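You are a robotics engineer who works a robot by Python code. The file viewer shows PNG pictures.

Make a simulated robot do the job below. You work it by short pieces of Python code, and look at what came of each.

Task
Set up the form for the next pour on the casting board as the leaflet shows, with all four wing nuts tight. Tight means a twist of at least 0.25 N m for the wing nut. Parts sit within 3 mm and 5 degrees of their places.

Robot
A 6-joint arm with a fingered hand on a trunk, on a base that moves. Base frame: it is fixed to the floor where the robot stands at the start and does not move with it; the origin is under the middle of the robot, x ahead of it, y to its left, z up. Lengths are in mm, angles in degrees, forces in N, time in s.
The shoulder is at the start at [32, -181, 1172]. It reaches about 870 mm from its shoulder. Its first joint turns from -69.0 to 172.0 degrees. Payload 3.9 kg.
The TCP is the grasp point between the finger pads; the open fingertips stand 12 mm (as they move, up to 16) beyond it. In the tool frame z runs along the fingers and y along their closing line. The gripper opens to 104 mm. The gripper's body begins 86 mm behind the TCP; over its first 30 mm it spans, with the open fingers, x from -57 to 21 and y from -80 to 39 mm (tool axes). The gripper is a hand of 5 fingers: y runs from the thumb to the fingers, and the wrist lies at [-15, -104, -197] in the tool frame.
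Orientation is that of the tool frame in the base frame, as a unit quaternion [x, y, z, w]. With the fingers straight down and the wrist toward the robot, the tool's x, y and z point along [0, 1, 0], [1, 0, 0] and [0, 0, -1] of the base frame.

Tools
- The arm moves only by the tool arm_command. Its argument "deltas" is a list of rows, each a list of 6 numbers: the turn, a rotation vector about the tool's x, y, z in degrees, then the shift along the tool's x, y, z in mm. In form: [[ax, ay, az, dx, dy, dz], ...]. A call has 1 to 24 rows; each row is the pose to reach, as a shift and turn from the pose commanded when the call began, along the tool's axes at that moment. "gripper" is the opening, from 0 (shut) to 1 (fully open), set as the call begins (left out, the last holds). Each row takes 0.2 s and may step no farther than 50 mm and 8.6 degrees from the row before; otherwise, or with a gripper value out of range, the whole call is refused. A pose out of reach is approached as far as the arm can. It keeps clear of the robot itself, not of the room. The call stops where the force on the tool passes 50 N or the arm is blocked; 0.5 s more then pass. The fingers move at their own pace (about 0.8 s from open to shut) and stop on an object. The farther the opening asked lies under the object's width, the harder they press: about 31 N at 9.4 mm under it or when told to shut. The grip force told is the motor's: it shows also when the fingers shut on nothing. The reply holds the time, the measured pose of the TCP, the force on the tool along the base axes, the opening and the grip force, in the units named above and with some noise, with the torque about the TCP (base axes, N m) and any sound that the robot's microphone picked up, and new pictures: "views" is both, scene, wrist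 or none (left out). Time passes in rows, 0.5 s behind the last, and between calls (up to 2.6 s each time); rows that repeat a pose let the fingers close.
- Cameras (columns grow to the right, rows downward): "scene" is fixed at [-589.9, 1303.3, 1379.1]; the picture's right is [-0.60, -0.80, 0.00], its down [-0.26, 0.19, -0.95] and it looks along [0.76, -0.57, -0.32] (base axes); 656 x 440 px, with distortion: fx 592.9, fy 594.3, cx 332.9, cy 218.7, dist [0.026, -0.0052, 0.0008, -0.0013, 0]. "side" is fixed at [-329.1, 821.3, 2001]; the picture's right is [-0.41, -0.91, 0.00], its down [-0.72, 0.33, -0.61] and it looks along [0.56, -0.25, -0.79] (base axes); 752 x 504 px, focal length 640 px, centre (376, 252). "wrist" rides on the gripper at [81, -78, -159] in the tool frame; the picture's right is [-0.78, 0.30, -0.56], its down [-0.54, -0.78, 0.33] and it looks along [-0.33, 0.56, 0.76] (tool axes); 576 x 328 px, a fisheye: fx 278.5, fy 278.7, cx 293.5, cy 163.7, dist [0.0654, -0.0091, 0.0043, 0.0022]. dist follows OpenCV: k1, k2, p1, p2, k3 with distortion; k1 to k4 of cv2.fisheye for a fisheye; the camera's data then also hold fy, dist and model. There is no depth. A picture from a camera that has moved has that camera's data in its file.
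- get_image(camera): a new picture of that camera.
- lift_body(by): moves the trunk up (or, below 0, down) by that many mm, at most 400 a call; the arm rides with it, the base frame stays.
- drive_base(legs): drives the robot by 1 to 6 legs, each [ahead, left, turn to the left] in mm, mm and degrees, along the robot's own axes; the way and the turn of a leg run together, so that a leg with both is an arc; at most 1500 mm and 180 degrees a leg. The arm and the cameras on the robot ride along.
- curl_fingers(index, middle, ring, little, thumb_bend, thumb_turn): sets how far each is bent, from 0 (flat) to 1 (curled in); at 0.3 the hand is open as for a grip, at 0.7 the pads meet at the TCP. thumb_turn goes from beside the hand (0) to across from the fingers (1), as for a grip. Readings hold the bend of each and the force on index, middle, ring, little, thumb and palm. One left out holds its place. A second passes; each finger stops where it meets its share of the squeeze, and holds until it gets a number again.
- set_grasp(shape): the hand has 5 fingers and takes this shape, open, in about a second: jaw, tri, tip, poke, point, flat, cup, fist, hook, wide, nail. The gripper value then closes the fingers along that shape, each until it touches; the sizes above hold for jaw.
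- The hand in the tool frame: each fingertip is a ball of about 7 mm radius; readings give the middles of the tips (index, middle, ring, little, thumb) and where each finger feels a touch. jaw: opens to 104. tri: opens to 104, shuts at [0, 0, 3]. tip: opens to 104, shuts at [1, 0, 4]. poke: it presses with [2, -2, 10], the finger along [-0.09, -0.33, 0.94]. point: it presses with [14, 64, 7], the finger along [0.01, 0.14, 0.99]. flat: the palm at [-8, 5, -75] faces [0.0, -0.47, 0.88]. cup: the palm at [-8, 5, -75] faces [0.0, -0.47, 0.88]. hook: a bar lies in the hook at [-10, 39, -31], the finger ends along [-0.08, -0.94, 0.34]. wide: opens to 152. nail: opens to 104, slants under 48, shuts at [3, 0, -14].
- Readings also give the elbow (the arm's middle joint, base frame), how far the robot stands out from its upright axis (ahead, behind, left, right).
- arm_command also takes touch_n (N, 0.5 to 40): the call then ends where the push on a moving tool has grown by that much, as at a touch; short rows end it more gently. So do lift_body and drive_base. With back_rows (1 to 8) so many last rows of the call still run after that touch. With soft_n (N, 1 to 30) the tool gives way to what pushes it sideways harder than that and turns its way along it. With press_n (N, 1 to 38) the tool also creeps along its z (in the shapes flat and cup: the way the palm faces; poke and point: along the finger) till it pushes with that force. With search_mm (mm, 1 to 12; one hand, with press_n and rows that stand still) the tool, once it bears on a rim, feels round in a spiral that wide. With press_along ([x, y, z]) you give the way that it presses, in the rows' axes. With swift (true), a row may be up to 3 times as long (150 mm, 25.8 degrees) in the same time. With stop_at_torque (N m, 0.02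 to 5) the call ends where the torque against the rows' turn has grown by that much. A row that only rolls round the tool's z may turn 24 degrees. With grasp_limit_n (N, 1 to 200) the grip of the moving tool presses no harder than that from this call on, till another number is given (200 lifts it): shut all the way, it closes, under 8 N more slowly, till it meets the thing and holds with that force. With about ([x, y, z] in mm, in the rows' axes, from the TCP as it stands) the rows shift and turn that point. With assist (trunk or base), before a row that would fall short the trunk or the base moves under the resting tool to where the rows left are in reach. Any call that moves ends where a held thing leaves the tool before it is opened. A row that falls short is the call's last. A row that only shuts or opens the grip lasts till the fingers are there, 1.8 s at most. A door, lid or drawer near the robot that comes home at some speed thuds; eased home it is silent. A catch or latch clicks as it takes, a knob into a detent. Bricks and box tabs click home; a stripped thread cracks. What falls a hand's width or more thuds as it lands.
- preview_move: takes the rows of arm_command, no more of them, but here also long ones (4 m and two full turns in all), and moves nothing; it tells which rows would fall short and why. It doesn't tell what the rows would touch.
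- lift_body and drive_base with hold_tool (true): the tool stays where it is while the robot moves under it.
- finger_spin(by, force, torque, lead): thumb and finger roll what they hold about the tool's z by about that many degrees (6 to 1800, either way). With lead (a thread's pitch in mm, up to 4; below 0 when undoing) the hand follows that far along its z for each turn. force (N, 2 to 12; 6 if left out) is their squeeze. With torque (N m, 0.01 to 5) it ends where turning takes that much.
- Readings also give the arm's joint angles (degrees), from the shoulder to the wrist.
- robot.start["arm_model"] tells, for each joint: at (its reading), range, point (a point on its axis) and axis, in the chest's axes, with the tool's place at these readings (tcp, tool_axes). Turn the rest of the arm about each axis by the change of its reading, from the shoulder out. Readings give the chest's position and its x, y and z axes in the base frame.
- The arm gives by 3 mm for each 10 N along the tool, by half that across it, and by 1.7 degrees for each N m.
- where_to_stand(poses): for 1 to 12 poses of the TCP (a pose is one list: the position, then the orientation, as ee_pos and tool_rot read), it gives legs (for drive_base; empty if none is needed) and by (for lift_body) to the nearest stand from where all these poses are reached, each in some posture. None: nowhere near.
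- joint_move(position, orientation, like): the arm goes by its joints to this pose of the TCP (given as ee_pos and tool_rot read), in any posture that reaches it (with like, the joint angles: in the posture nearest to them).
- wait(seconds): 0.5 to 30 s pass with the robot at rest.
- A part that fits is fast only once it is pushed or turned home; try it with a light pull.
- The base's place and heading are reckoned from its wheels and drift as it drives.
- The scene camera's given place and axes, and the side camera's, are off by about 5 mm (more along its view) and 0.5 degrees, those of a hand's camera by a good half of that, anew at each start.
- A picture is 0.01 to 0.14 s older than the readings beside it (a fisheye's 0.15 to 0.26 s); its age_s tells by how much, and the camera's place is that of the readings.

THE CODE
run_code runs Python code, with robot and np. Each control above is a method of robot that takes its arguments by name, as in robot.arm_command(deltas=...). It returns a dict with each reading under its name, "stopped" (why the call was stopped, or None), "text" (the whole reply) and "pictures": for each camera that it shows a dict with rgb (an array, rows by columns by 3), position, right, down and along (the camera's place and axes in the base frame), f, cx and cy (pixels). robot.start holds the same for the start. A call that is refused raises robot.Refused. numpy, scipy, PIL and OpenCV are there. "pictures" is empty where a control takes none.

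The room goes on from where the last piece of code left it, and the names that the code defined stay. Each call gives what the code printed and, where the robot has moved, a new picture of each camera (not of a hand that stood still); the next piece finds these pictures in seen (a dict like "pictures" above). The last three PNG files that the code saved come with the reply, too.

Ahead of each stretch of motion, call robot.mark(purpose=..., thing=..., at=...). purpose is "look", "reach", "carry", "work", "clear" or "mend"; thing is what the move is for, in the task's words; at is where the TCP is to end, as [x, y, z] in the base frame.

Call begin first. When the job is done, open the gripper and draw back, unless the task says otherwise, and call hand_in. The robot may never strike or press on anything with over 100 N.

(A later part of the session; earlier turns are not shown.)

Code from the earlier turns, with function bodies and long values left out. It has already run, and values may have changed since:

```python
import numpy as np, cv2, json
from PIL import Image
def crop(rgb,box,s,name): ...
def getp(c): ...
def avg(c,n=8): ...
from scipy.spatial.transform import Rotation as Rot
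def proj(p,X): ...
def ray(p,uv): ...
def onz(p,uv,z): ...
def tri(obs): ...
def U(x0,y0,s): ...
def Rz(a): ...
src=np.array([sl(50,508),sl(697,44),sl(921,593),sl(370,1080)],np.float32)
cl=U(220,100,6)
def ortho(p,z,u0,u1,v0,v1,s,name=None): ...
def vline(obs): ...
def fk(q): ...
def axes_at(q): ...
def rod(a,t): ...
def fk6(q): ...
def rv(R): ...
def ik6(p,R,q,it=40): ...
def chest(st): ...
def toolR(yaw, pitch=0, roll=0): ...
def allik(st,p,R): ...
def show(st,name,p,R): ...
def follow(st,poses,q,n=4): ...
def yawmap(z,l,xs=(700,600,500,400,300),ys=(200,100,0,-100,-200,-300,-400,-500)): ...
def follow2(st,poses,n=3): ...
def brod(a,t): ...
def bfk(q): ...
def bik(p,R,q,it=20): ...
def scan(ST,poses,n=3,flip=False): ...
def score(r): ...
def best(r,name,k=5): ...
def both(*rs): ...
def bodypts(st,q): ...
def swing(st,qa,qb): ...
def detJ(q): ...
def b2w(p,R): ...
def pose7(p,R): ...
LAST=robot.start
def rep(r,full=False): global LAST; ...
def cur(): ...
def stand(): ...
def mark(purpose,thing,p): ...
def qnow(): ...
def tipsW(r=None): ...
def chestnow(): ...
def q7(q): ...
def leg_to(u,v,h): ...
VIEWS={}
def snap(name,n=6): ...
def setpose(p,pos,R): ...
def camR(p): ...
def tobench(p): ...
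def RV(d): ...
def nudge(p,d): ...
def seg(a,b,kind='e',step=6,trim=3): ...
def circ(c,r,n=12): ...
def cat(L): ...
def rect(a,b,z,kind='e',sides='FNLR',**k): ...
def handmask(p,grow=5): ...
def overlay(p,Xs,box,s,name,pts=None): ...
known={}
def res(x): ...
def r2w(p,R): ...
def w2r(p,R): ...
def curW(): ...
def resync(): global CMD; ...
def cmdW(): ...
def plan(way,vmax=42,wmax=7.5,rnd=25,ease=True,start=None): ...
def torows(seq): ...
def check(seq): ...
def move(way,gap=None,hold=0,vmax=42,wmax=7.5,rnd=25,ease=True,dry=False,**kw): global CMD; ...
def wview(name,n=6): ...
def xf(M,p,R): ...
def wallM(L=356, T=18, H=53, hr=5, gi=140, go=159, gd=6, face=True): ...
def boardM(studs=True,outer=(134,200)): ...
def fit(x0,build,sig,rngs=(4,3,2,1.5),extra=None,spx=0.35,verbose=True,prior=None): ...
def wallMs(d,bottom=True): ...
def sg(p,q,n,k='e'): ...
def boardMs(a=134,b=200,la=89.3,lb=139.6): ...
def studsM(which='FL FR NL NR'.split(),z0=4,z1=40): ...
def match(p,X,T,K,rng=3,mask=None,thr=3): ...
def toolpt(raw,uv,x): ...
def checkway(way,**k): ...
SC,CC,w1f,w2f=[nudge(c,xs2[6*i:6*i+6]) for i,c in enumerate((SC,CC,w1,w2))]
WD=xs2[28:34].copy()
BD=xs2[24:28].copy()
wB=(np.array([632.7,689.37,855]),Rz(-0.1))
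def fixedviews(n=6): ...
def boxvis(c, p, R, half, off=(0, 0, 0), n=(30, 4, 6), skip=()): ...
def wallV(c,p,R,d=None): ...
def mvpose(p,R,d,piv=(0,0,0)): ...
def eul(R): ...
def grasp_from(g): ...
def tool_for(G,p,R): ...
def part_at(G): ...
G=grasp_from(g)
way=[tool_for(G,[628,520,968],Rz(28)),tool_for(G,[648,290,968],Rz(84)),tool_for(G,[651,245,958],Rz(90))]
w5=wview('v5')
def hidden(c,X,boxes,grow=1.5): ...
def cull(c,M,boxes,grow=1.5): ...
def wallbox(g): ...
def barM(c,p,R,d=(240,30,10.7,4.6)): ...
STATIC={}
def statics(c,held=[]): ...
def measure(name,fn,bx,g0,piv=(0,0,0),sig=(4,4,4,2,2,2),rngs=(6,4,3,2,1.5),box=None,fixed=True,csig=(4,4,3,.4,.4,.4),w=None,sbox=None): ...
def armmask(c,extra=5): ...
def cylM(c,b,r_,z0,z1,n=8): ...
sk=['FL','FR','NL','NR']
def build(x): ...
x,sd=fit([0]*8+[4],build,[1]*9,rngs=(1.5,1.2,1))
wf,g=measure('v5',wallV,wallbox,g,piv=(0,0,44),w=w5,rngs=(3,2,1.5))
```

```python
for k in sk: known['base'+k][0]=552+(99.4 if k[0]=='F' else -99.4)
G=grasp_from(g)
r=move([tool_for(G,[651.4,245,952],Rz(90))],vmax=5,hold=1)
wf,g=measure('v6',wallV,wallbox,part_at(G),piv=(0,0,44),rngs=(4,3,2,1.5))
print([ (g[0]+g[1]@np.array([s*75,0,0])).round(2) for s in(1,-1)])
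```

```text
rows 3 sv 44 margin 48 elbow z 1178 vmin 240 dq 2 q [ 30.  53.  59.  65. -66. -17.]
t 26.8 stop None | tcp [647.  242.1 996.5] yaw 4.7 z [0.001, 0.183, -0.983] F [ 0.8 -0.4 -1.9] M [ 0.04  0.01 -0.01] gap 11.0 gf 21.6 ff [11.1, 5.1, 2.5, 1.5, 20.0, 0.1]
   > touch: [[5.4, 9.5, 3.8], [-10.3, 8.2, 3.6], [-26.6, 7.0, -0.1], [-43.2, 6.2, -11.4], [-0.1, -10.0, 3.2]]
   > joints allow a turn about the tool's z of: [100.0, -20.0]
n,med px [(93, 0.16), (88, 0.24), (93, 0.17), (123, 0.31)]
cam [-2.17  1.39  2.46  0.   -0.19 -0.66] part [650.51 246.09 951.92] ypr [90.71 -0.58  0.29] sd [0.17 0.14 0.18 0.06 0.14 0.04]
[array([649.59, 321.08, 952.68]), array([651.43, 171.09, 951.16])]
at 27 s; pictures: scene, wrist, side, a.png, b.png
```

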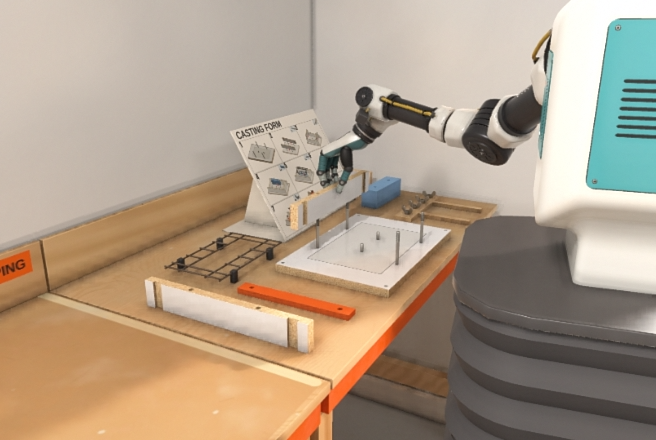

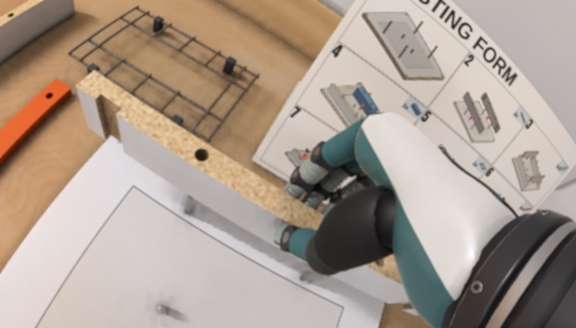

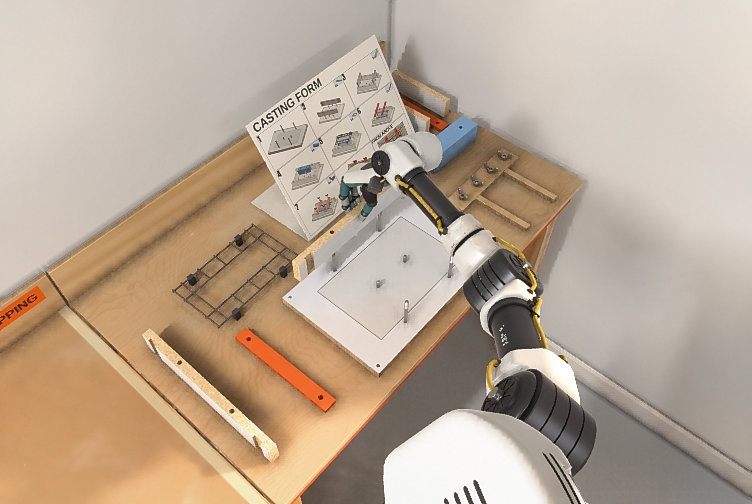

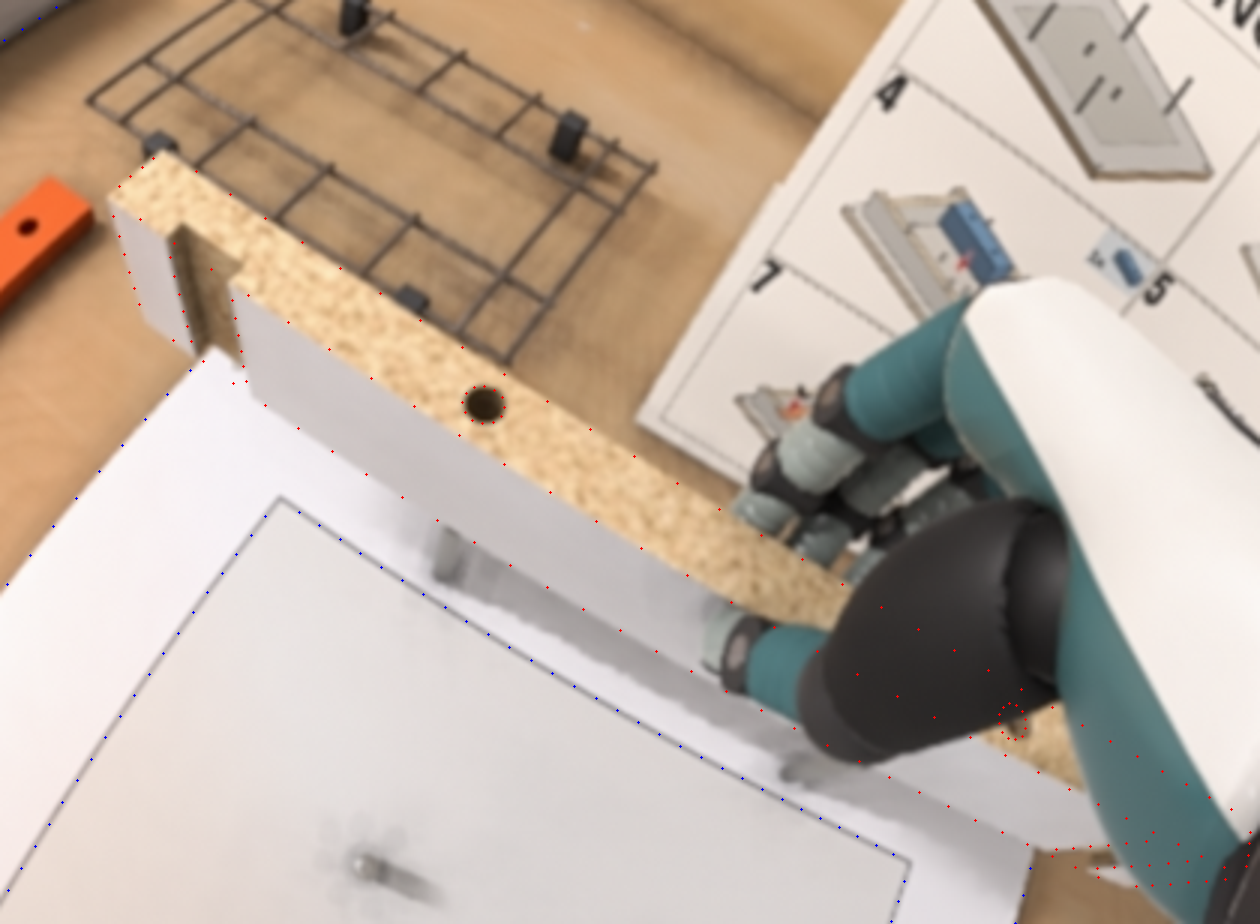

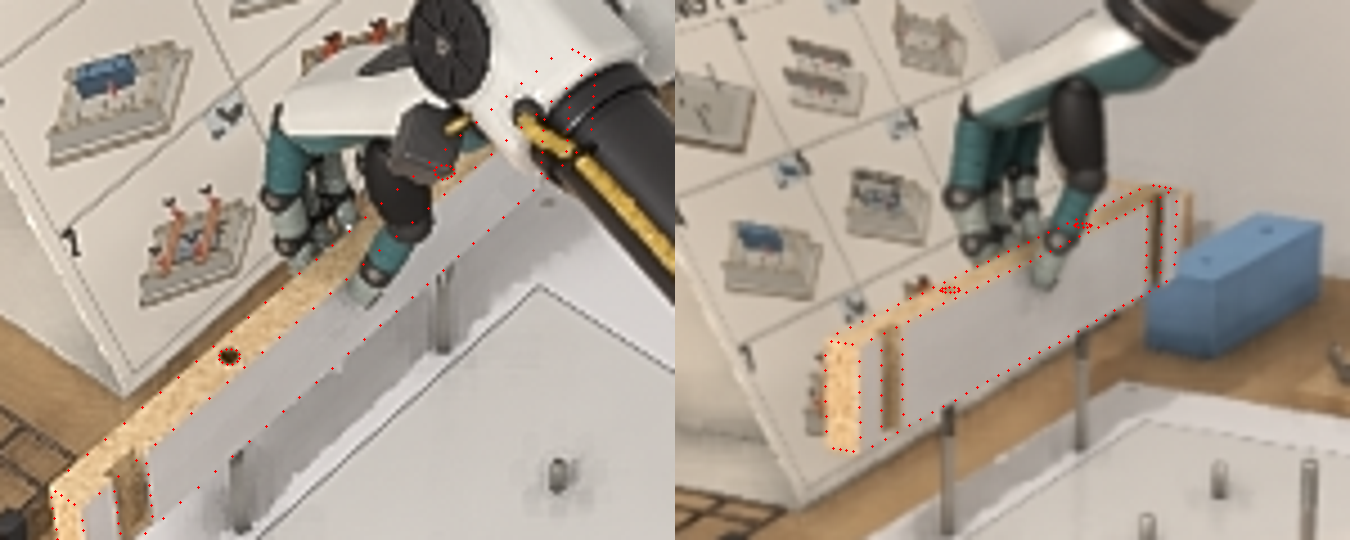

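```python
old=VIEWS['v6']
wf,g=measure('v6b',wallV,wallbox,g,piv=(0,0,44),rngs=(3,2,1.5))
print([ (g[0]+g[1]@np.array([s*75,0,0])).round(2) for s in(1,-1)])
print(np.abs(old['rgb'].astype(int)-wf['rgb']).mean(), old['raw']['position'],wf['raw']['position'],wf['raw']['age_s'],old['raw']['age_s'])
for k in('v5','v6','v6b'): print(VIEWS[k]['position'],eul(camR(VIEWS[k])))
```

```text
n,med px [(93, 0.15), (88, 0.24), (93, 0.17), (123, 0.32)]
cam [-2.18  1.4   2.45  0.   -0.19 -0.66] part [650.51 246.08 951.92] ypr [90.71 -0.58  0.3 ] sd [0.17 0.14 0.18 0.06 0.13 0.04]
[array([649.58, 321.07, 952.67]), array([651.43, 171.09, 951.16])]
8.503855084123758 [ 388.   496.6 1166.9] [ 388.   496.6 1166.9] 0.218 0.218
[ 560.93  293.83 1174.66] [ -65.72  -24.82 -151.1 ]
[ 564.65  290.96 1170.86] [ -66.05  -24.31 -151.62]
[ 564.64  290.97 1170.85] [ -66.06  -24.31 -151.62]
at 27 s; pictures: a.png, b.png
```

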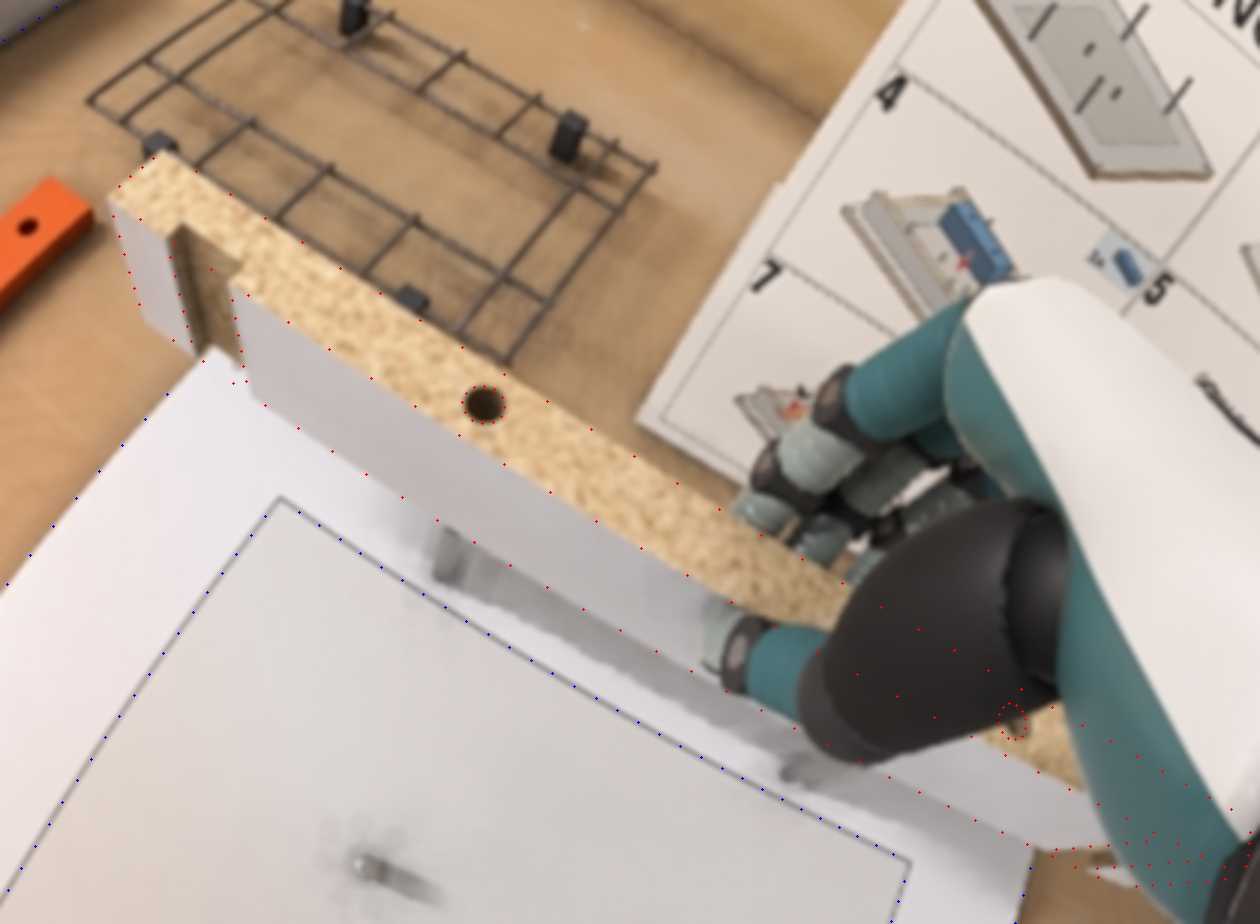

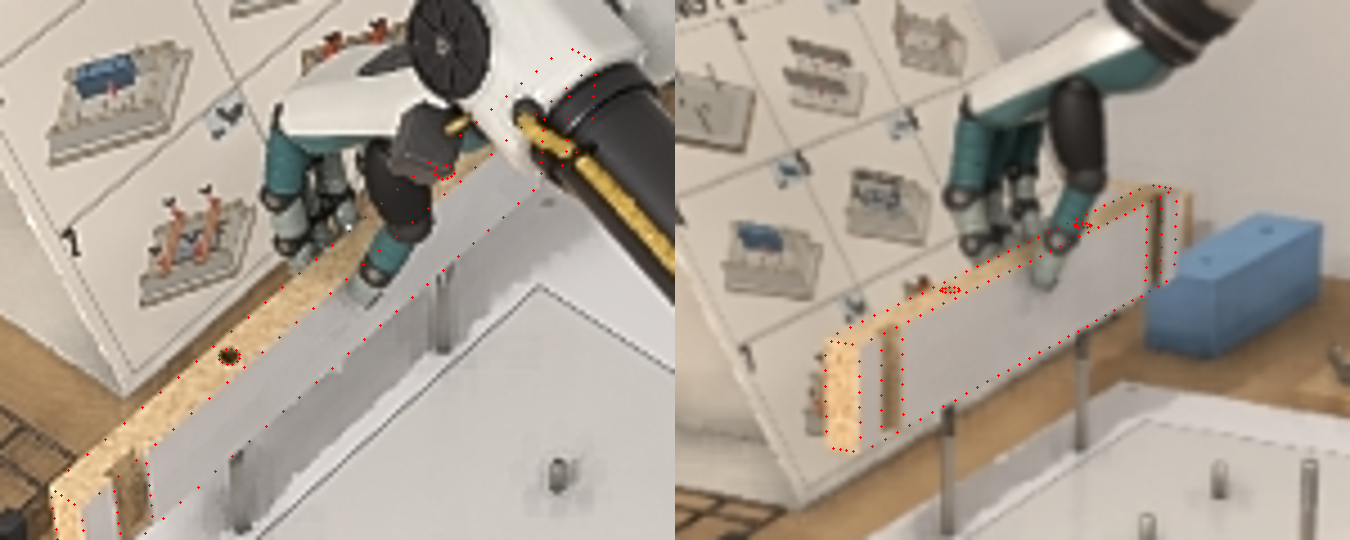

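```python
r=rep(robot.wait(seconds=0.6))
wf,g=measure('v6c',wallV,wallbox,g,piv=(0,0,44),rngs=(3,2,1.5))
print([ (g[0]+g[1]@np.array([s*75,0,0])).round(2) for s in(1,-1)])
w_=VIEWS['v6c']
for k in('v5','v6b','v6c'): print(VIEWS[k]['position'],eul(camR(VIEWS[k])))
wf2,g2=measure('tmp',wallV,wallbox,g,piv=(0,0,44),rngs=(3,2,1.5),w=w_,fixed=False)
print([ (g2[0]+g2[1]@np.array([s*75,0,0])).round(2) for s in(1,-1)])
```

```text
t 27.4 stop None | tcp [646.7 242.  996.5] yaw 4.9 z [0.001, 0.183, -0.983] F [-0.5  0.3 -1.8] M [0.04 0.02 0.03] gap 11.0 gf 21.7 ff [11.1, 5.1, 2.5, 1.3, 20.0, 0.0]
   > mean force: [0.13, 0.18, -2.41]
   > touch: [[5.7, 10.4, 3.9], [-10.3, 8.2, 4.5], [-26.4, 7.9, -0.1], [-42.9, 6.2, -12.0], [0.3, -10.3, 2.6]]
n,med px [(91, 0.11), (85, 0.11), (93, 0.13), (121, 0.18)]
cam [-2.12  2.43  0.75 -0.17  0.24 -0.08] part [650.36 245.33 951.65] ypr [90.42 -0.42 -0.08] sd [0.15 0.13 0.16 0.06 0.12 0.03]
[array([649.8 , 320.33, 952.19]), array([650.91, 170.33, 951.1 ])]
[ 560.93  293.83 1174.66] [ -65.72  -24.82 -151.1 ]
[ 564.64  290.97 1170.85] [ -66.06  -24.31 -151.62]
[ 564.52  292.09 1169.05] [ -66.8   -24.47 -151.51]
n,med px [(91, 0.07), (85, 0.11)]
cam [ 1.73 -0.62  0.69 -0.25 -0.24 -0.04] part [650.79 244.85 951.94] ypr [90.48 -0.53  0.19] sd [0.42 0.26 0.46 0.13 0.21 0.05]
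[array([650.16, 319.84, 952.64]), array([651.42, 169.85, 951.24])]
at 27 s; pictures: scene, wrist, side, b.png, a.png
```

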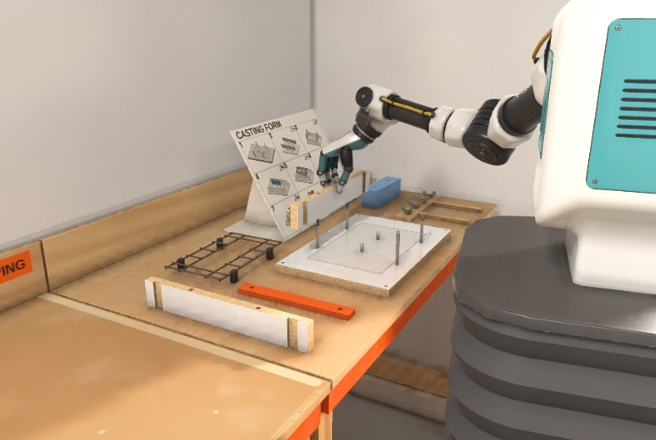

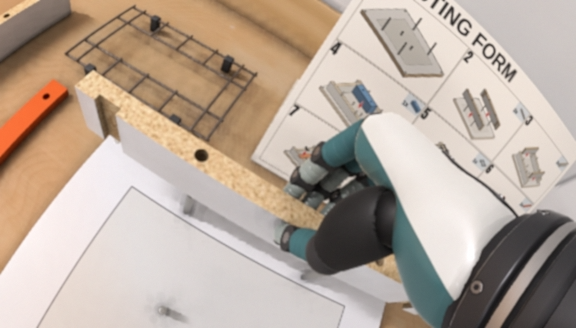

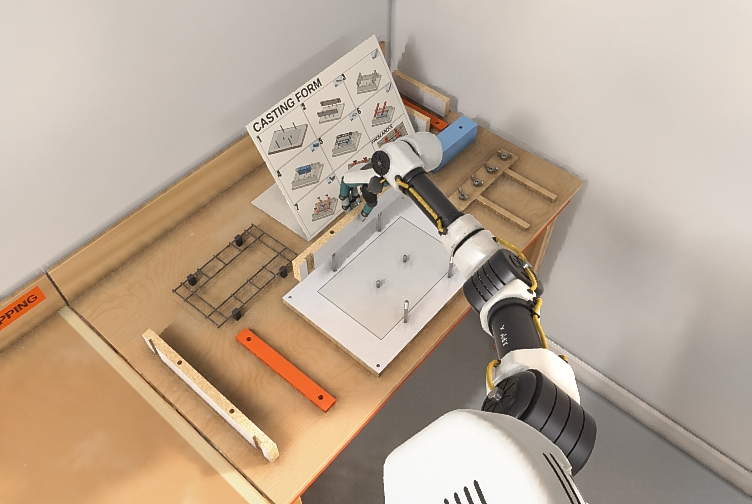

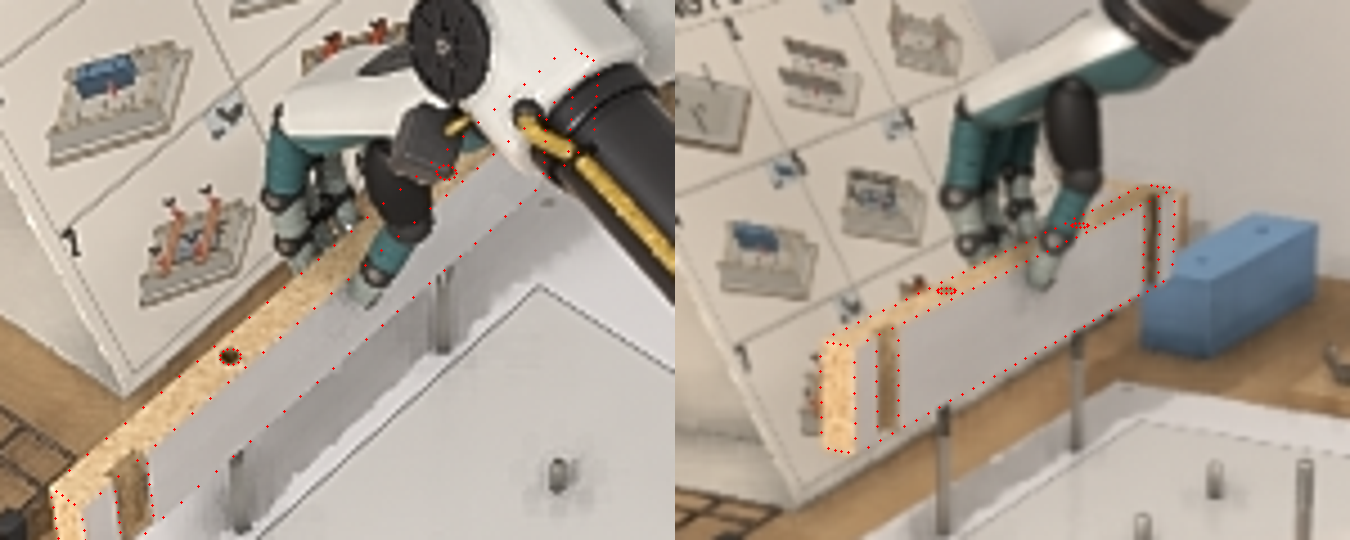

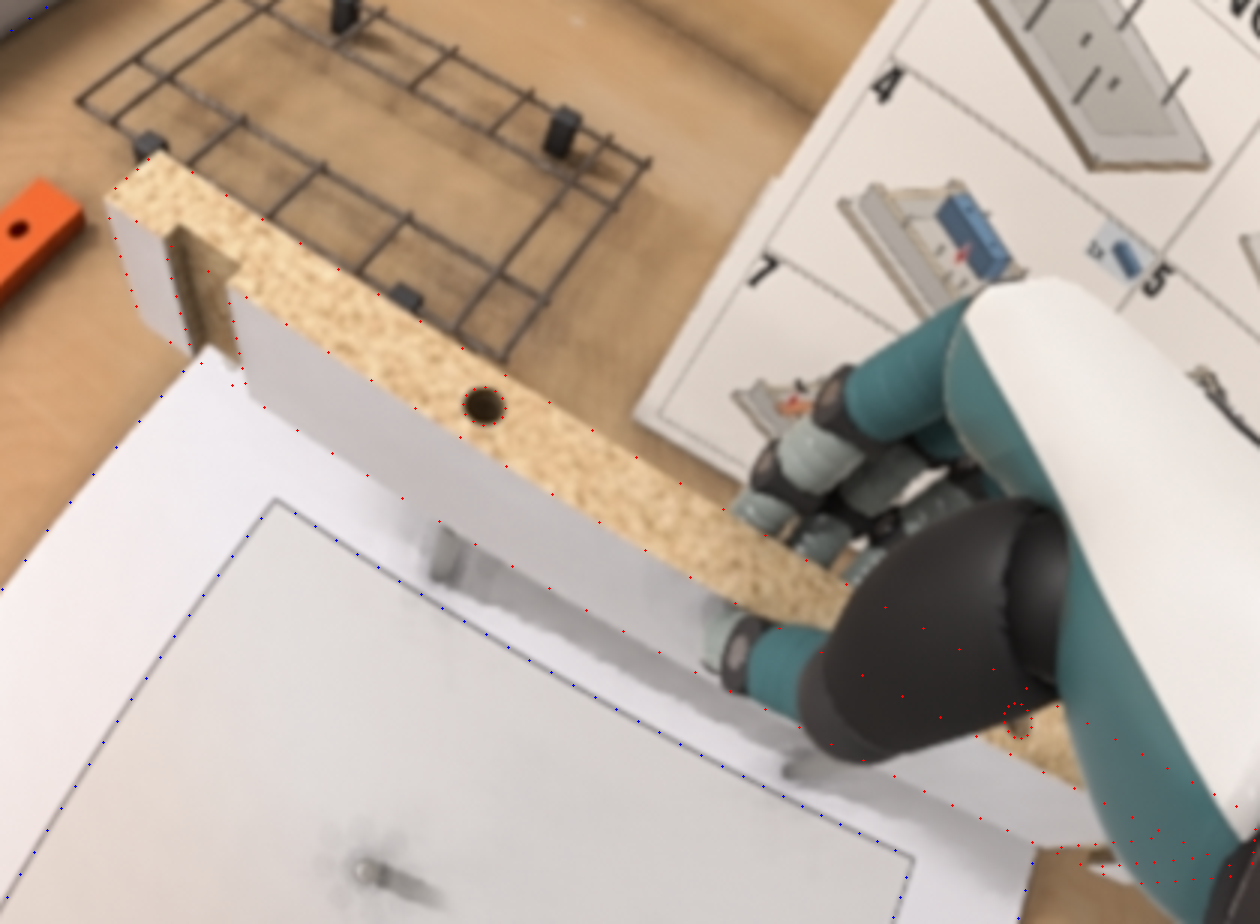

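```python
gm=((g[0]+g2[0])/2,Rot.from_matrix([g[1],g2[1]]).mean().as_matrix())
G=grasp_from(gm)
r=move([tool_for(G,[651.4,245,951],Rz(90))],vmax=1,hold=1,ease=False)
r=move([tool_for(G,[651.4,245,932],Rz(90))],vmax=2.5,ease=False,touch_n=4)
print(part_at(G)[0])
```

```text
rows 3 sv 44 margin 49 elbow z 1177 vmin 242 dq 1 q [ 30.  53.  60.  64. -66. -16.]
t 28.4 stop None | tcp [646.3 242.8 996.4] yaw 4.7 z [-0.003, 0.178, -0.984] F [-0.1  0.5 -2.4] M [0. 0. 0.] gap 11.0 gf 22.0 ff [11.1, 5.2, 2.5, 1.4, 20.0, 0.0]
   > touch: [[5.7, 9.5, 4.3], [-11.0, 7.7, 3.8], [-27.0, 7.1, 0.3], [-43.4, 5.5, -11.6], [-0.6, -10.1, 3.0]]
   > joints allow a turn about the tool's z of: [100.0, -20.0]
rows 8 sv 43 margin 49 elbow z 1171 vmin 242 dq 1 q [ 30.  52.  57.  64. -64. -19.]
t 30.4 stop None | tcp [647.6 240.9 975.9] yaw 4.5 z [-0.002, 0.178, -0.984] F [ 0.1  0.2 -2.8] M [0.01 0.03 0.01] gap 11.0 gf 22.5 ff [11.2, 5.0, 2.1, 1.8, 20.0, 0.1]
   > touch: [[6.3, 9.8, 3.8], [-11.3, 8.2, 3.8], [-27.3, 6.9, -0.1], [-42.3, 5.4, -12.7], [-0.1, -9.8, 2.4]]
   > joints allow a turn about the tool's z of: [100.0, -10.0]
[651.4 245.  932. ]
at 30 s; pictures: scene, wrist, side
```

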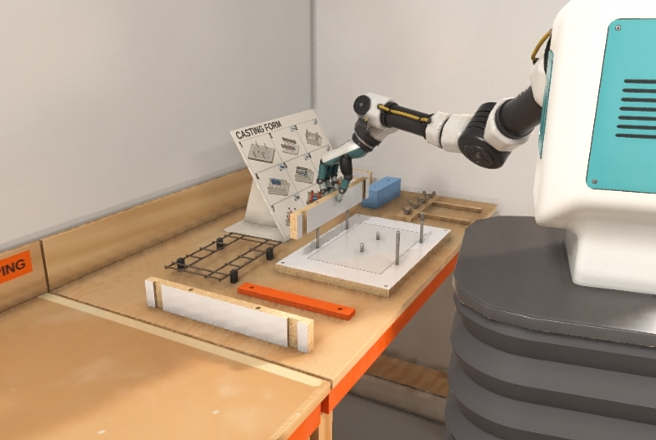

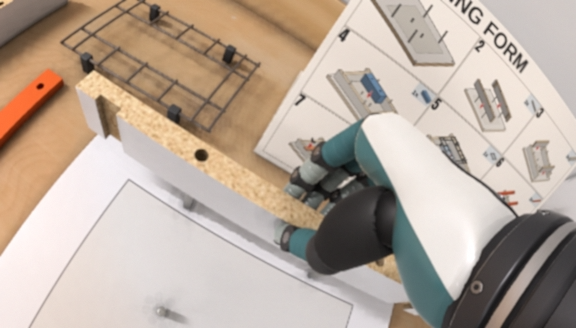

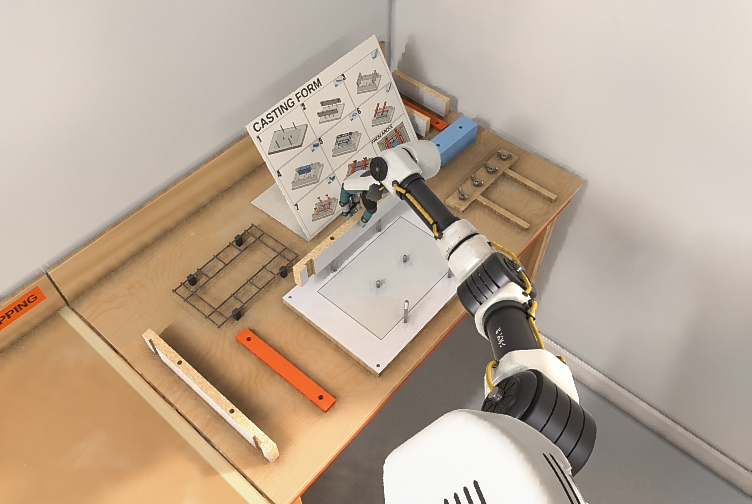

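```python
r=move([tool_for(G,[651.4,245,870],Rz(90))],vmax=5,ease=False,touch_n=6)
print(part_at(G)[0])
```

```text
rows 13 sv 30 margin 41 elbow z 1164 vmin 237 dq 2 q [ 35.  46.  43.  63. -59. -30.]
t 33.3 stop None | tcp [648.5 242.8 917.4] yaw 4.5 z [0.001, 0.176, -0.984] F [ 0.3 -0.   3.3] M [0.05 0.03 0.02] gap 11.0 gf 22.0 ff [12.0, 5.6, 2.4, 1.4, 20.9, 0.0]
   > touch: [[5.6, 10.6, 4.1], [-10.3, 8.2, 3.7], [-27.4, 6.2, -0.8], [-42.9, 6.4, -12.0], [-0.8, -10.3, 3.1]]
   > joints allow a turn about the tool's z of: [90.0, 0.0]
[651.4 245.  870. ]
at 33 s; pictures: scene, wrist, side
```

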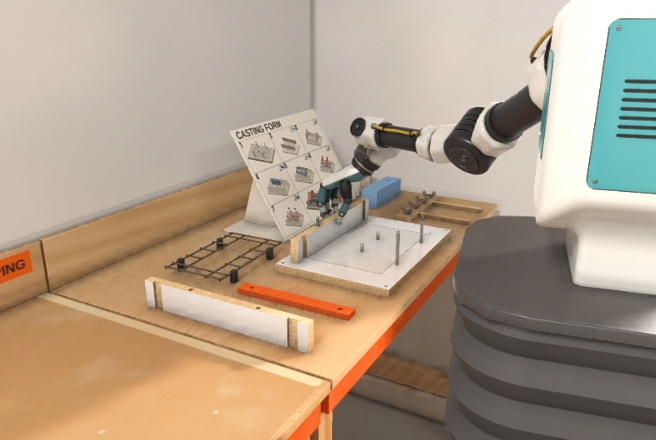

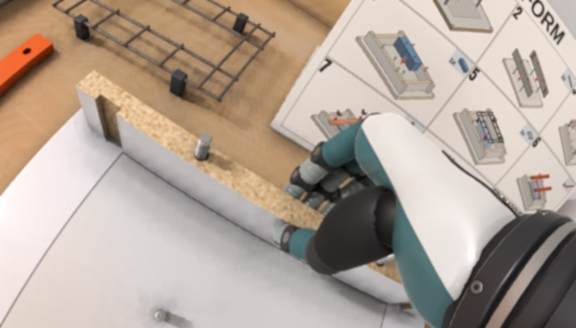

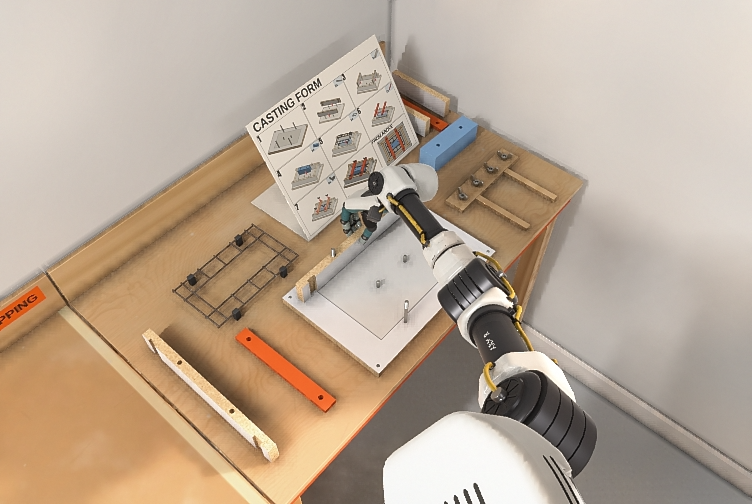

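```python
def endM(c,p,R,d=None):
    L,T,H=ED if d is None else d; return cat(boxvis(c,p,R,(L/2,T/2,H/2),(0,0,H/2),n=(20,4,6)))
ED=np.array([190,18.8,53.1])
def endbox(g): return (g[0],g[1],tuple(ED/2),(0,0,ED[2]/2))
CD=np.array([166,50,53,4.6])
def coreM(c,p,R,d=None):
    L,T,H,hr=CD if d is None else d; return cat(boxvis(c,p,R,(L/2,T/2,H/2),(0,0,H/2),n=(20,8,8))+[circ((45,0,H),hr),circ((-45,0,H),hr)])
def corebox(g): return (g[0],g[1],tuple(CD[:3]/2),(0,0,CD[2]/2))
e1=(np.array([874,-170,855.]),Rz(0)); e2=(np.array([877,-261,855.]),Rz(0)); core=(np.array([700.7,-156.8,855]),Rz(87.8)); bar2=(np.array([867,-217,855.]),Rz(0))
for c,nm,box,s in((SC,'a.png',(380,55,490,180),9),(CC,'b.png',(335,155,410,215),14),(VIEWS['v1'],'c.png',(350,0,420,85),12)):
    overlay(c,[(xf(endM(c,*e1),*e1)[0],(255,0,0)),(xf(endM(c,*e2),*e2)[0],(0,0,255)),(xf(coreM(c,*core),*core)[0],(0,0,0)),(xf(barM(c,*bar2),*bar2)[0],(0,255,0))],box,s,nm)
```

```text
at 33 s; pictures: a.png, b.png, c.png
```

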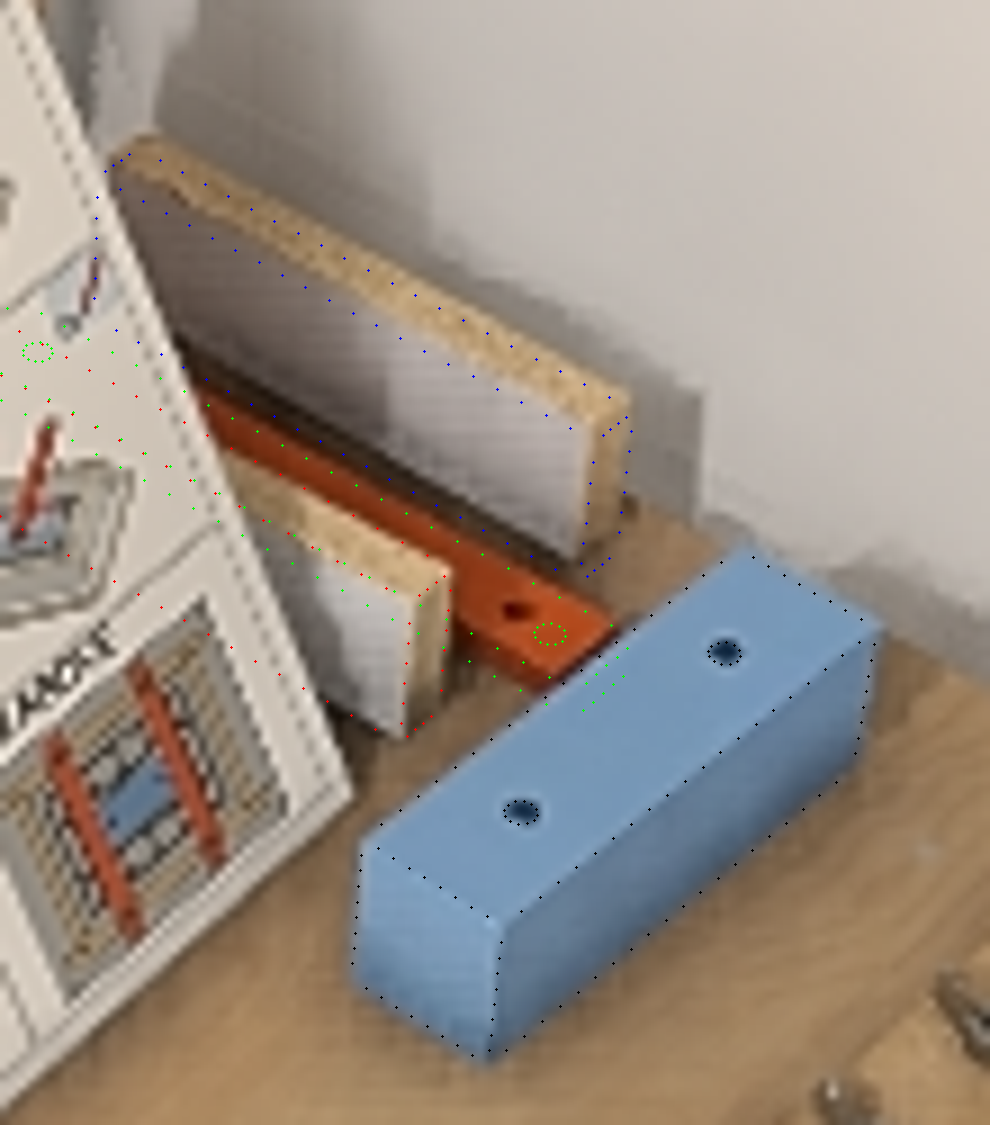

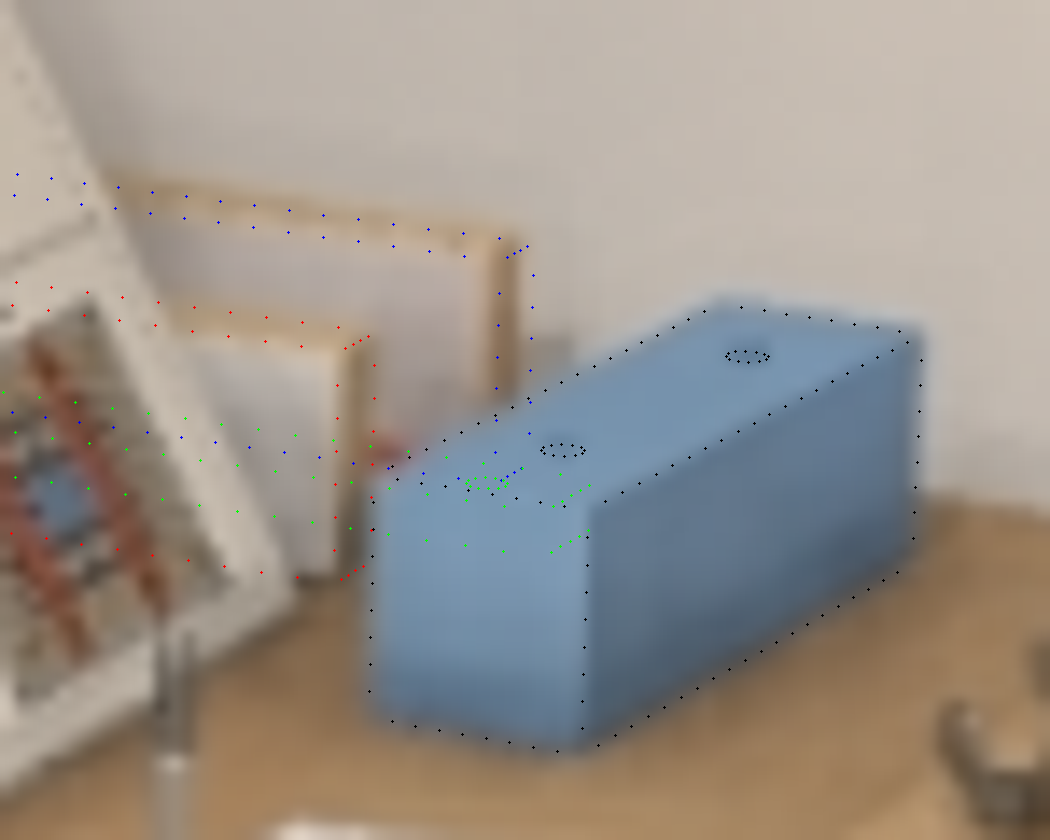

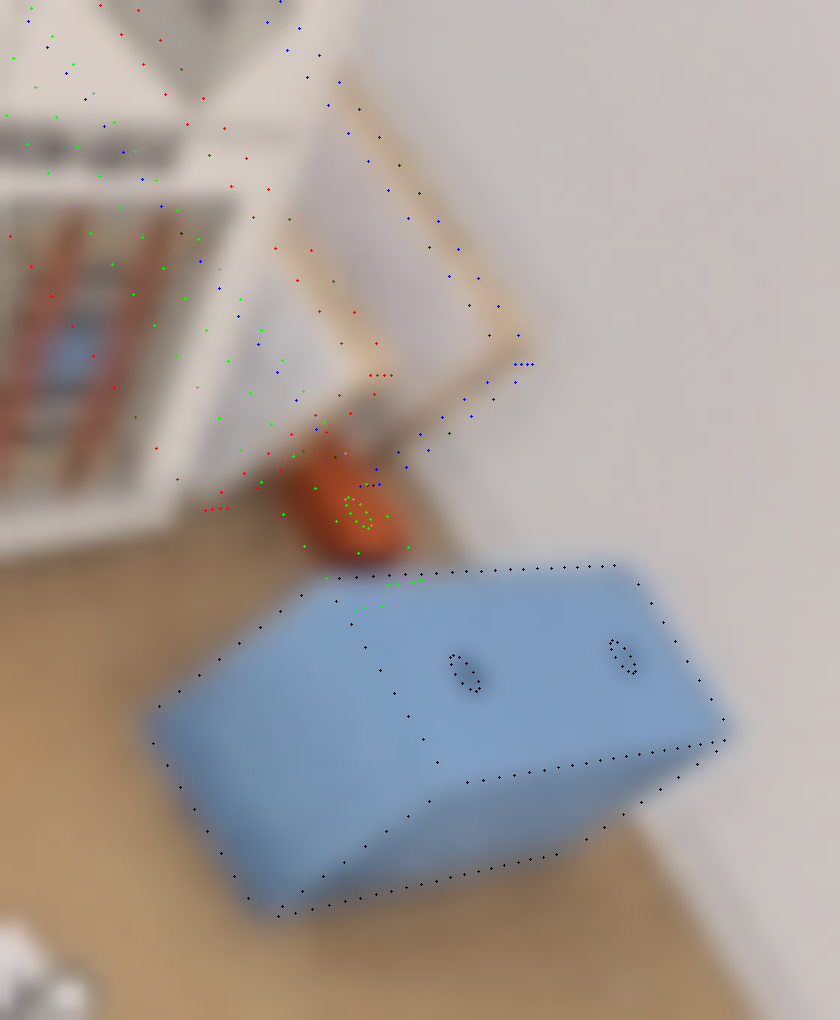

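```python
# leaflet as a thin box
LF=[TW_ for TW_ in [tri([(SC,a),(CC,b)])[0] for a,b in zip(src,[cl(58,187),cl(556,53),cl(828,585),cl(388,853)])]]; print(np.array(LF))
lx=np.array([0,1,0.]); lz=(LF[0]+LF[1]-LF[2]-LF[3])/2; lh=np.linalg.norm(lz); lz[1]=0; lz/=np.linalg.norm(lz)
leafbox=(np.mean(LF,0),np.stack([lx,np.cross(lz,lx),lz],1),(211,2,lh/2),(0,0,0))
parts={'e1':(endM,(np.array([874,-170,855.]),Rz(0)),endbox),'e2':(endM,(np.array([884,-262,855.]),Rz(-1)),endbox),'core':(coreM,core,corebox),'bar2':(barM,(np.array([880,-217,855.]),Rz(0)),lambda g:(g[0],g[1],(120,15,5.3),(0,0,5.3))),'bar1':(barM,(np.array([570.2,554.1,855.]),Rz(1.1)),lambda g:(g[0],g[1],(120,15,5.3),(0,0,5.3)))}
cams=[SC,CC,VIEWS['v1']]
keep={}
for k,(fn,g,bx) in parts.items():
    for i,c in enumerate(cams):
        keep[k,i]=~hidden(c,xf(fn(c,*g),*g)[0],[leafbox]+[v[2](v[1]) for kk,v in parts.items() if kk!=k],3)
BARD=np.array([240,30,10.7,4.6])
def build(x):
    out=[]
    for j,(k,(fn,g,bx)) in enumerate(parts.items()):
        d={'e':[x[15],18.8,53.1],'c':[x[16],x[17],x[18],4.6],'b':[x[19],x[20],x[21],4.6]}[k[0]]
        g2=(g[0]+[x[3*j],x[3*j+1],0],Rz(x[3*j+2])@g[1])
        for i,c in enumerate(cams):
            m=xf(fn(c,*g,d),*g2); 
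            if len(m[0])==len(keep[k,i]): out.append((c,tuple(a[keep[k,i]] for a in m)))
    return out
x,sd=fit([0]*15+[190,166,50,53,240,30,10.7],build,[5,5,2]*5+[3,3,2,2,4,2,1.5],rngs=(2,1.5,1.2)); print(x[:15].reshape(5,3),x[15:],sd)
PP={k:(g[0]+[x[3*j],x[3*j+1],0],Rz(x[3*j+2])@g[1]) for j,(k,(fn,g,bx)) in enumerate(parts.items())}
for k,g in PP.items(): print(k,g[0],eul(g[1]))
ED[0]=x[15]; CD[:3]=x[16:19]; BARD[:3]=x[19:22]
def barM(c,p,R,d=None):
    L,Wd,H,hr=BARD if d is None else d; return cat(boxvis(c,p,R,(L/2,Wd/2,H/2),(0,0,H/2),n=(24,5,1),skip=[(2,a,b) for a in(1,-1) for b in(1,-1)])+[circ((99.4,0,H),hr),circ((-99.4,0,H),hr)])
def barbox(g): return (g[0],g[1],tuple(BARD[:3]/2),(0,0,BARD[2]/2))
ms=build(x)
overlay(SC,[(m[0],(255,0,0)) for c,m in ms if c is SC],(380,55,490,180),9,'a.png')
overlay(VIEWS['v1'],[(m[0],(0,0,255)) for c,m in ms if c is VIEWS['v1']],(50,150,220,328),6,'b.png')
```

```text
[[ 909.07  297.21 1119.24]
 [ 922.65 -124.62 1119.91]
 [ 767.32 -125.95  863.66]
 [ 762.62  289.15  856.7 ]]
n,med px [(35, 0.18), (22, 0.19), (13, 0.32), (71, 0.25), (30, 0.17), (29, 0.61), (131, 0.1), (123, 0.17), (118, 0.19), (36, 0.08), (0, None), (10, 0.42), (87, 0.08), (89, 0.19), (73, 0.06)]
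[[-0.72  1.02  0.75]
 [-0.53 -7.13  0.44]
 [-0.45 -0.26  0.22]
 [ 0.41 -3.25 -0.91]
 [-0.43  0.62 -0.06]] [190.21 168.7   49.87  53.96 249.27  29.64  11.19] [1.41 0.89 0.71 1.42 0.25 0.27 0.13 0.27 0.09 0.36 0.55 0.37 0.11 0.05 0.04 2.76 0.49 0.18 0.19 0.25 0.1  0.13]
e1 [ 873.28 -168.98  855.  ] [0.75 0.   0.  ]
e2 [ 883.47 -269.13  855.  ] [-0.56  0.    0.  ]
core [ 700.25 -157.06  855.  ] [88.02  0.    0.  ]
bar2 [ 880.41 -220.25  855.  ] [-0.91  0.    0.  ]
bar1 [569.77 554.72 855.  ] [1.04 0.   0.  ]
at 33 s; pictures: a.png, b.png
```

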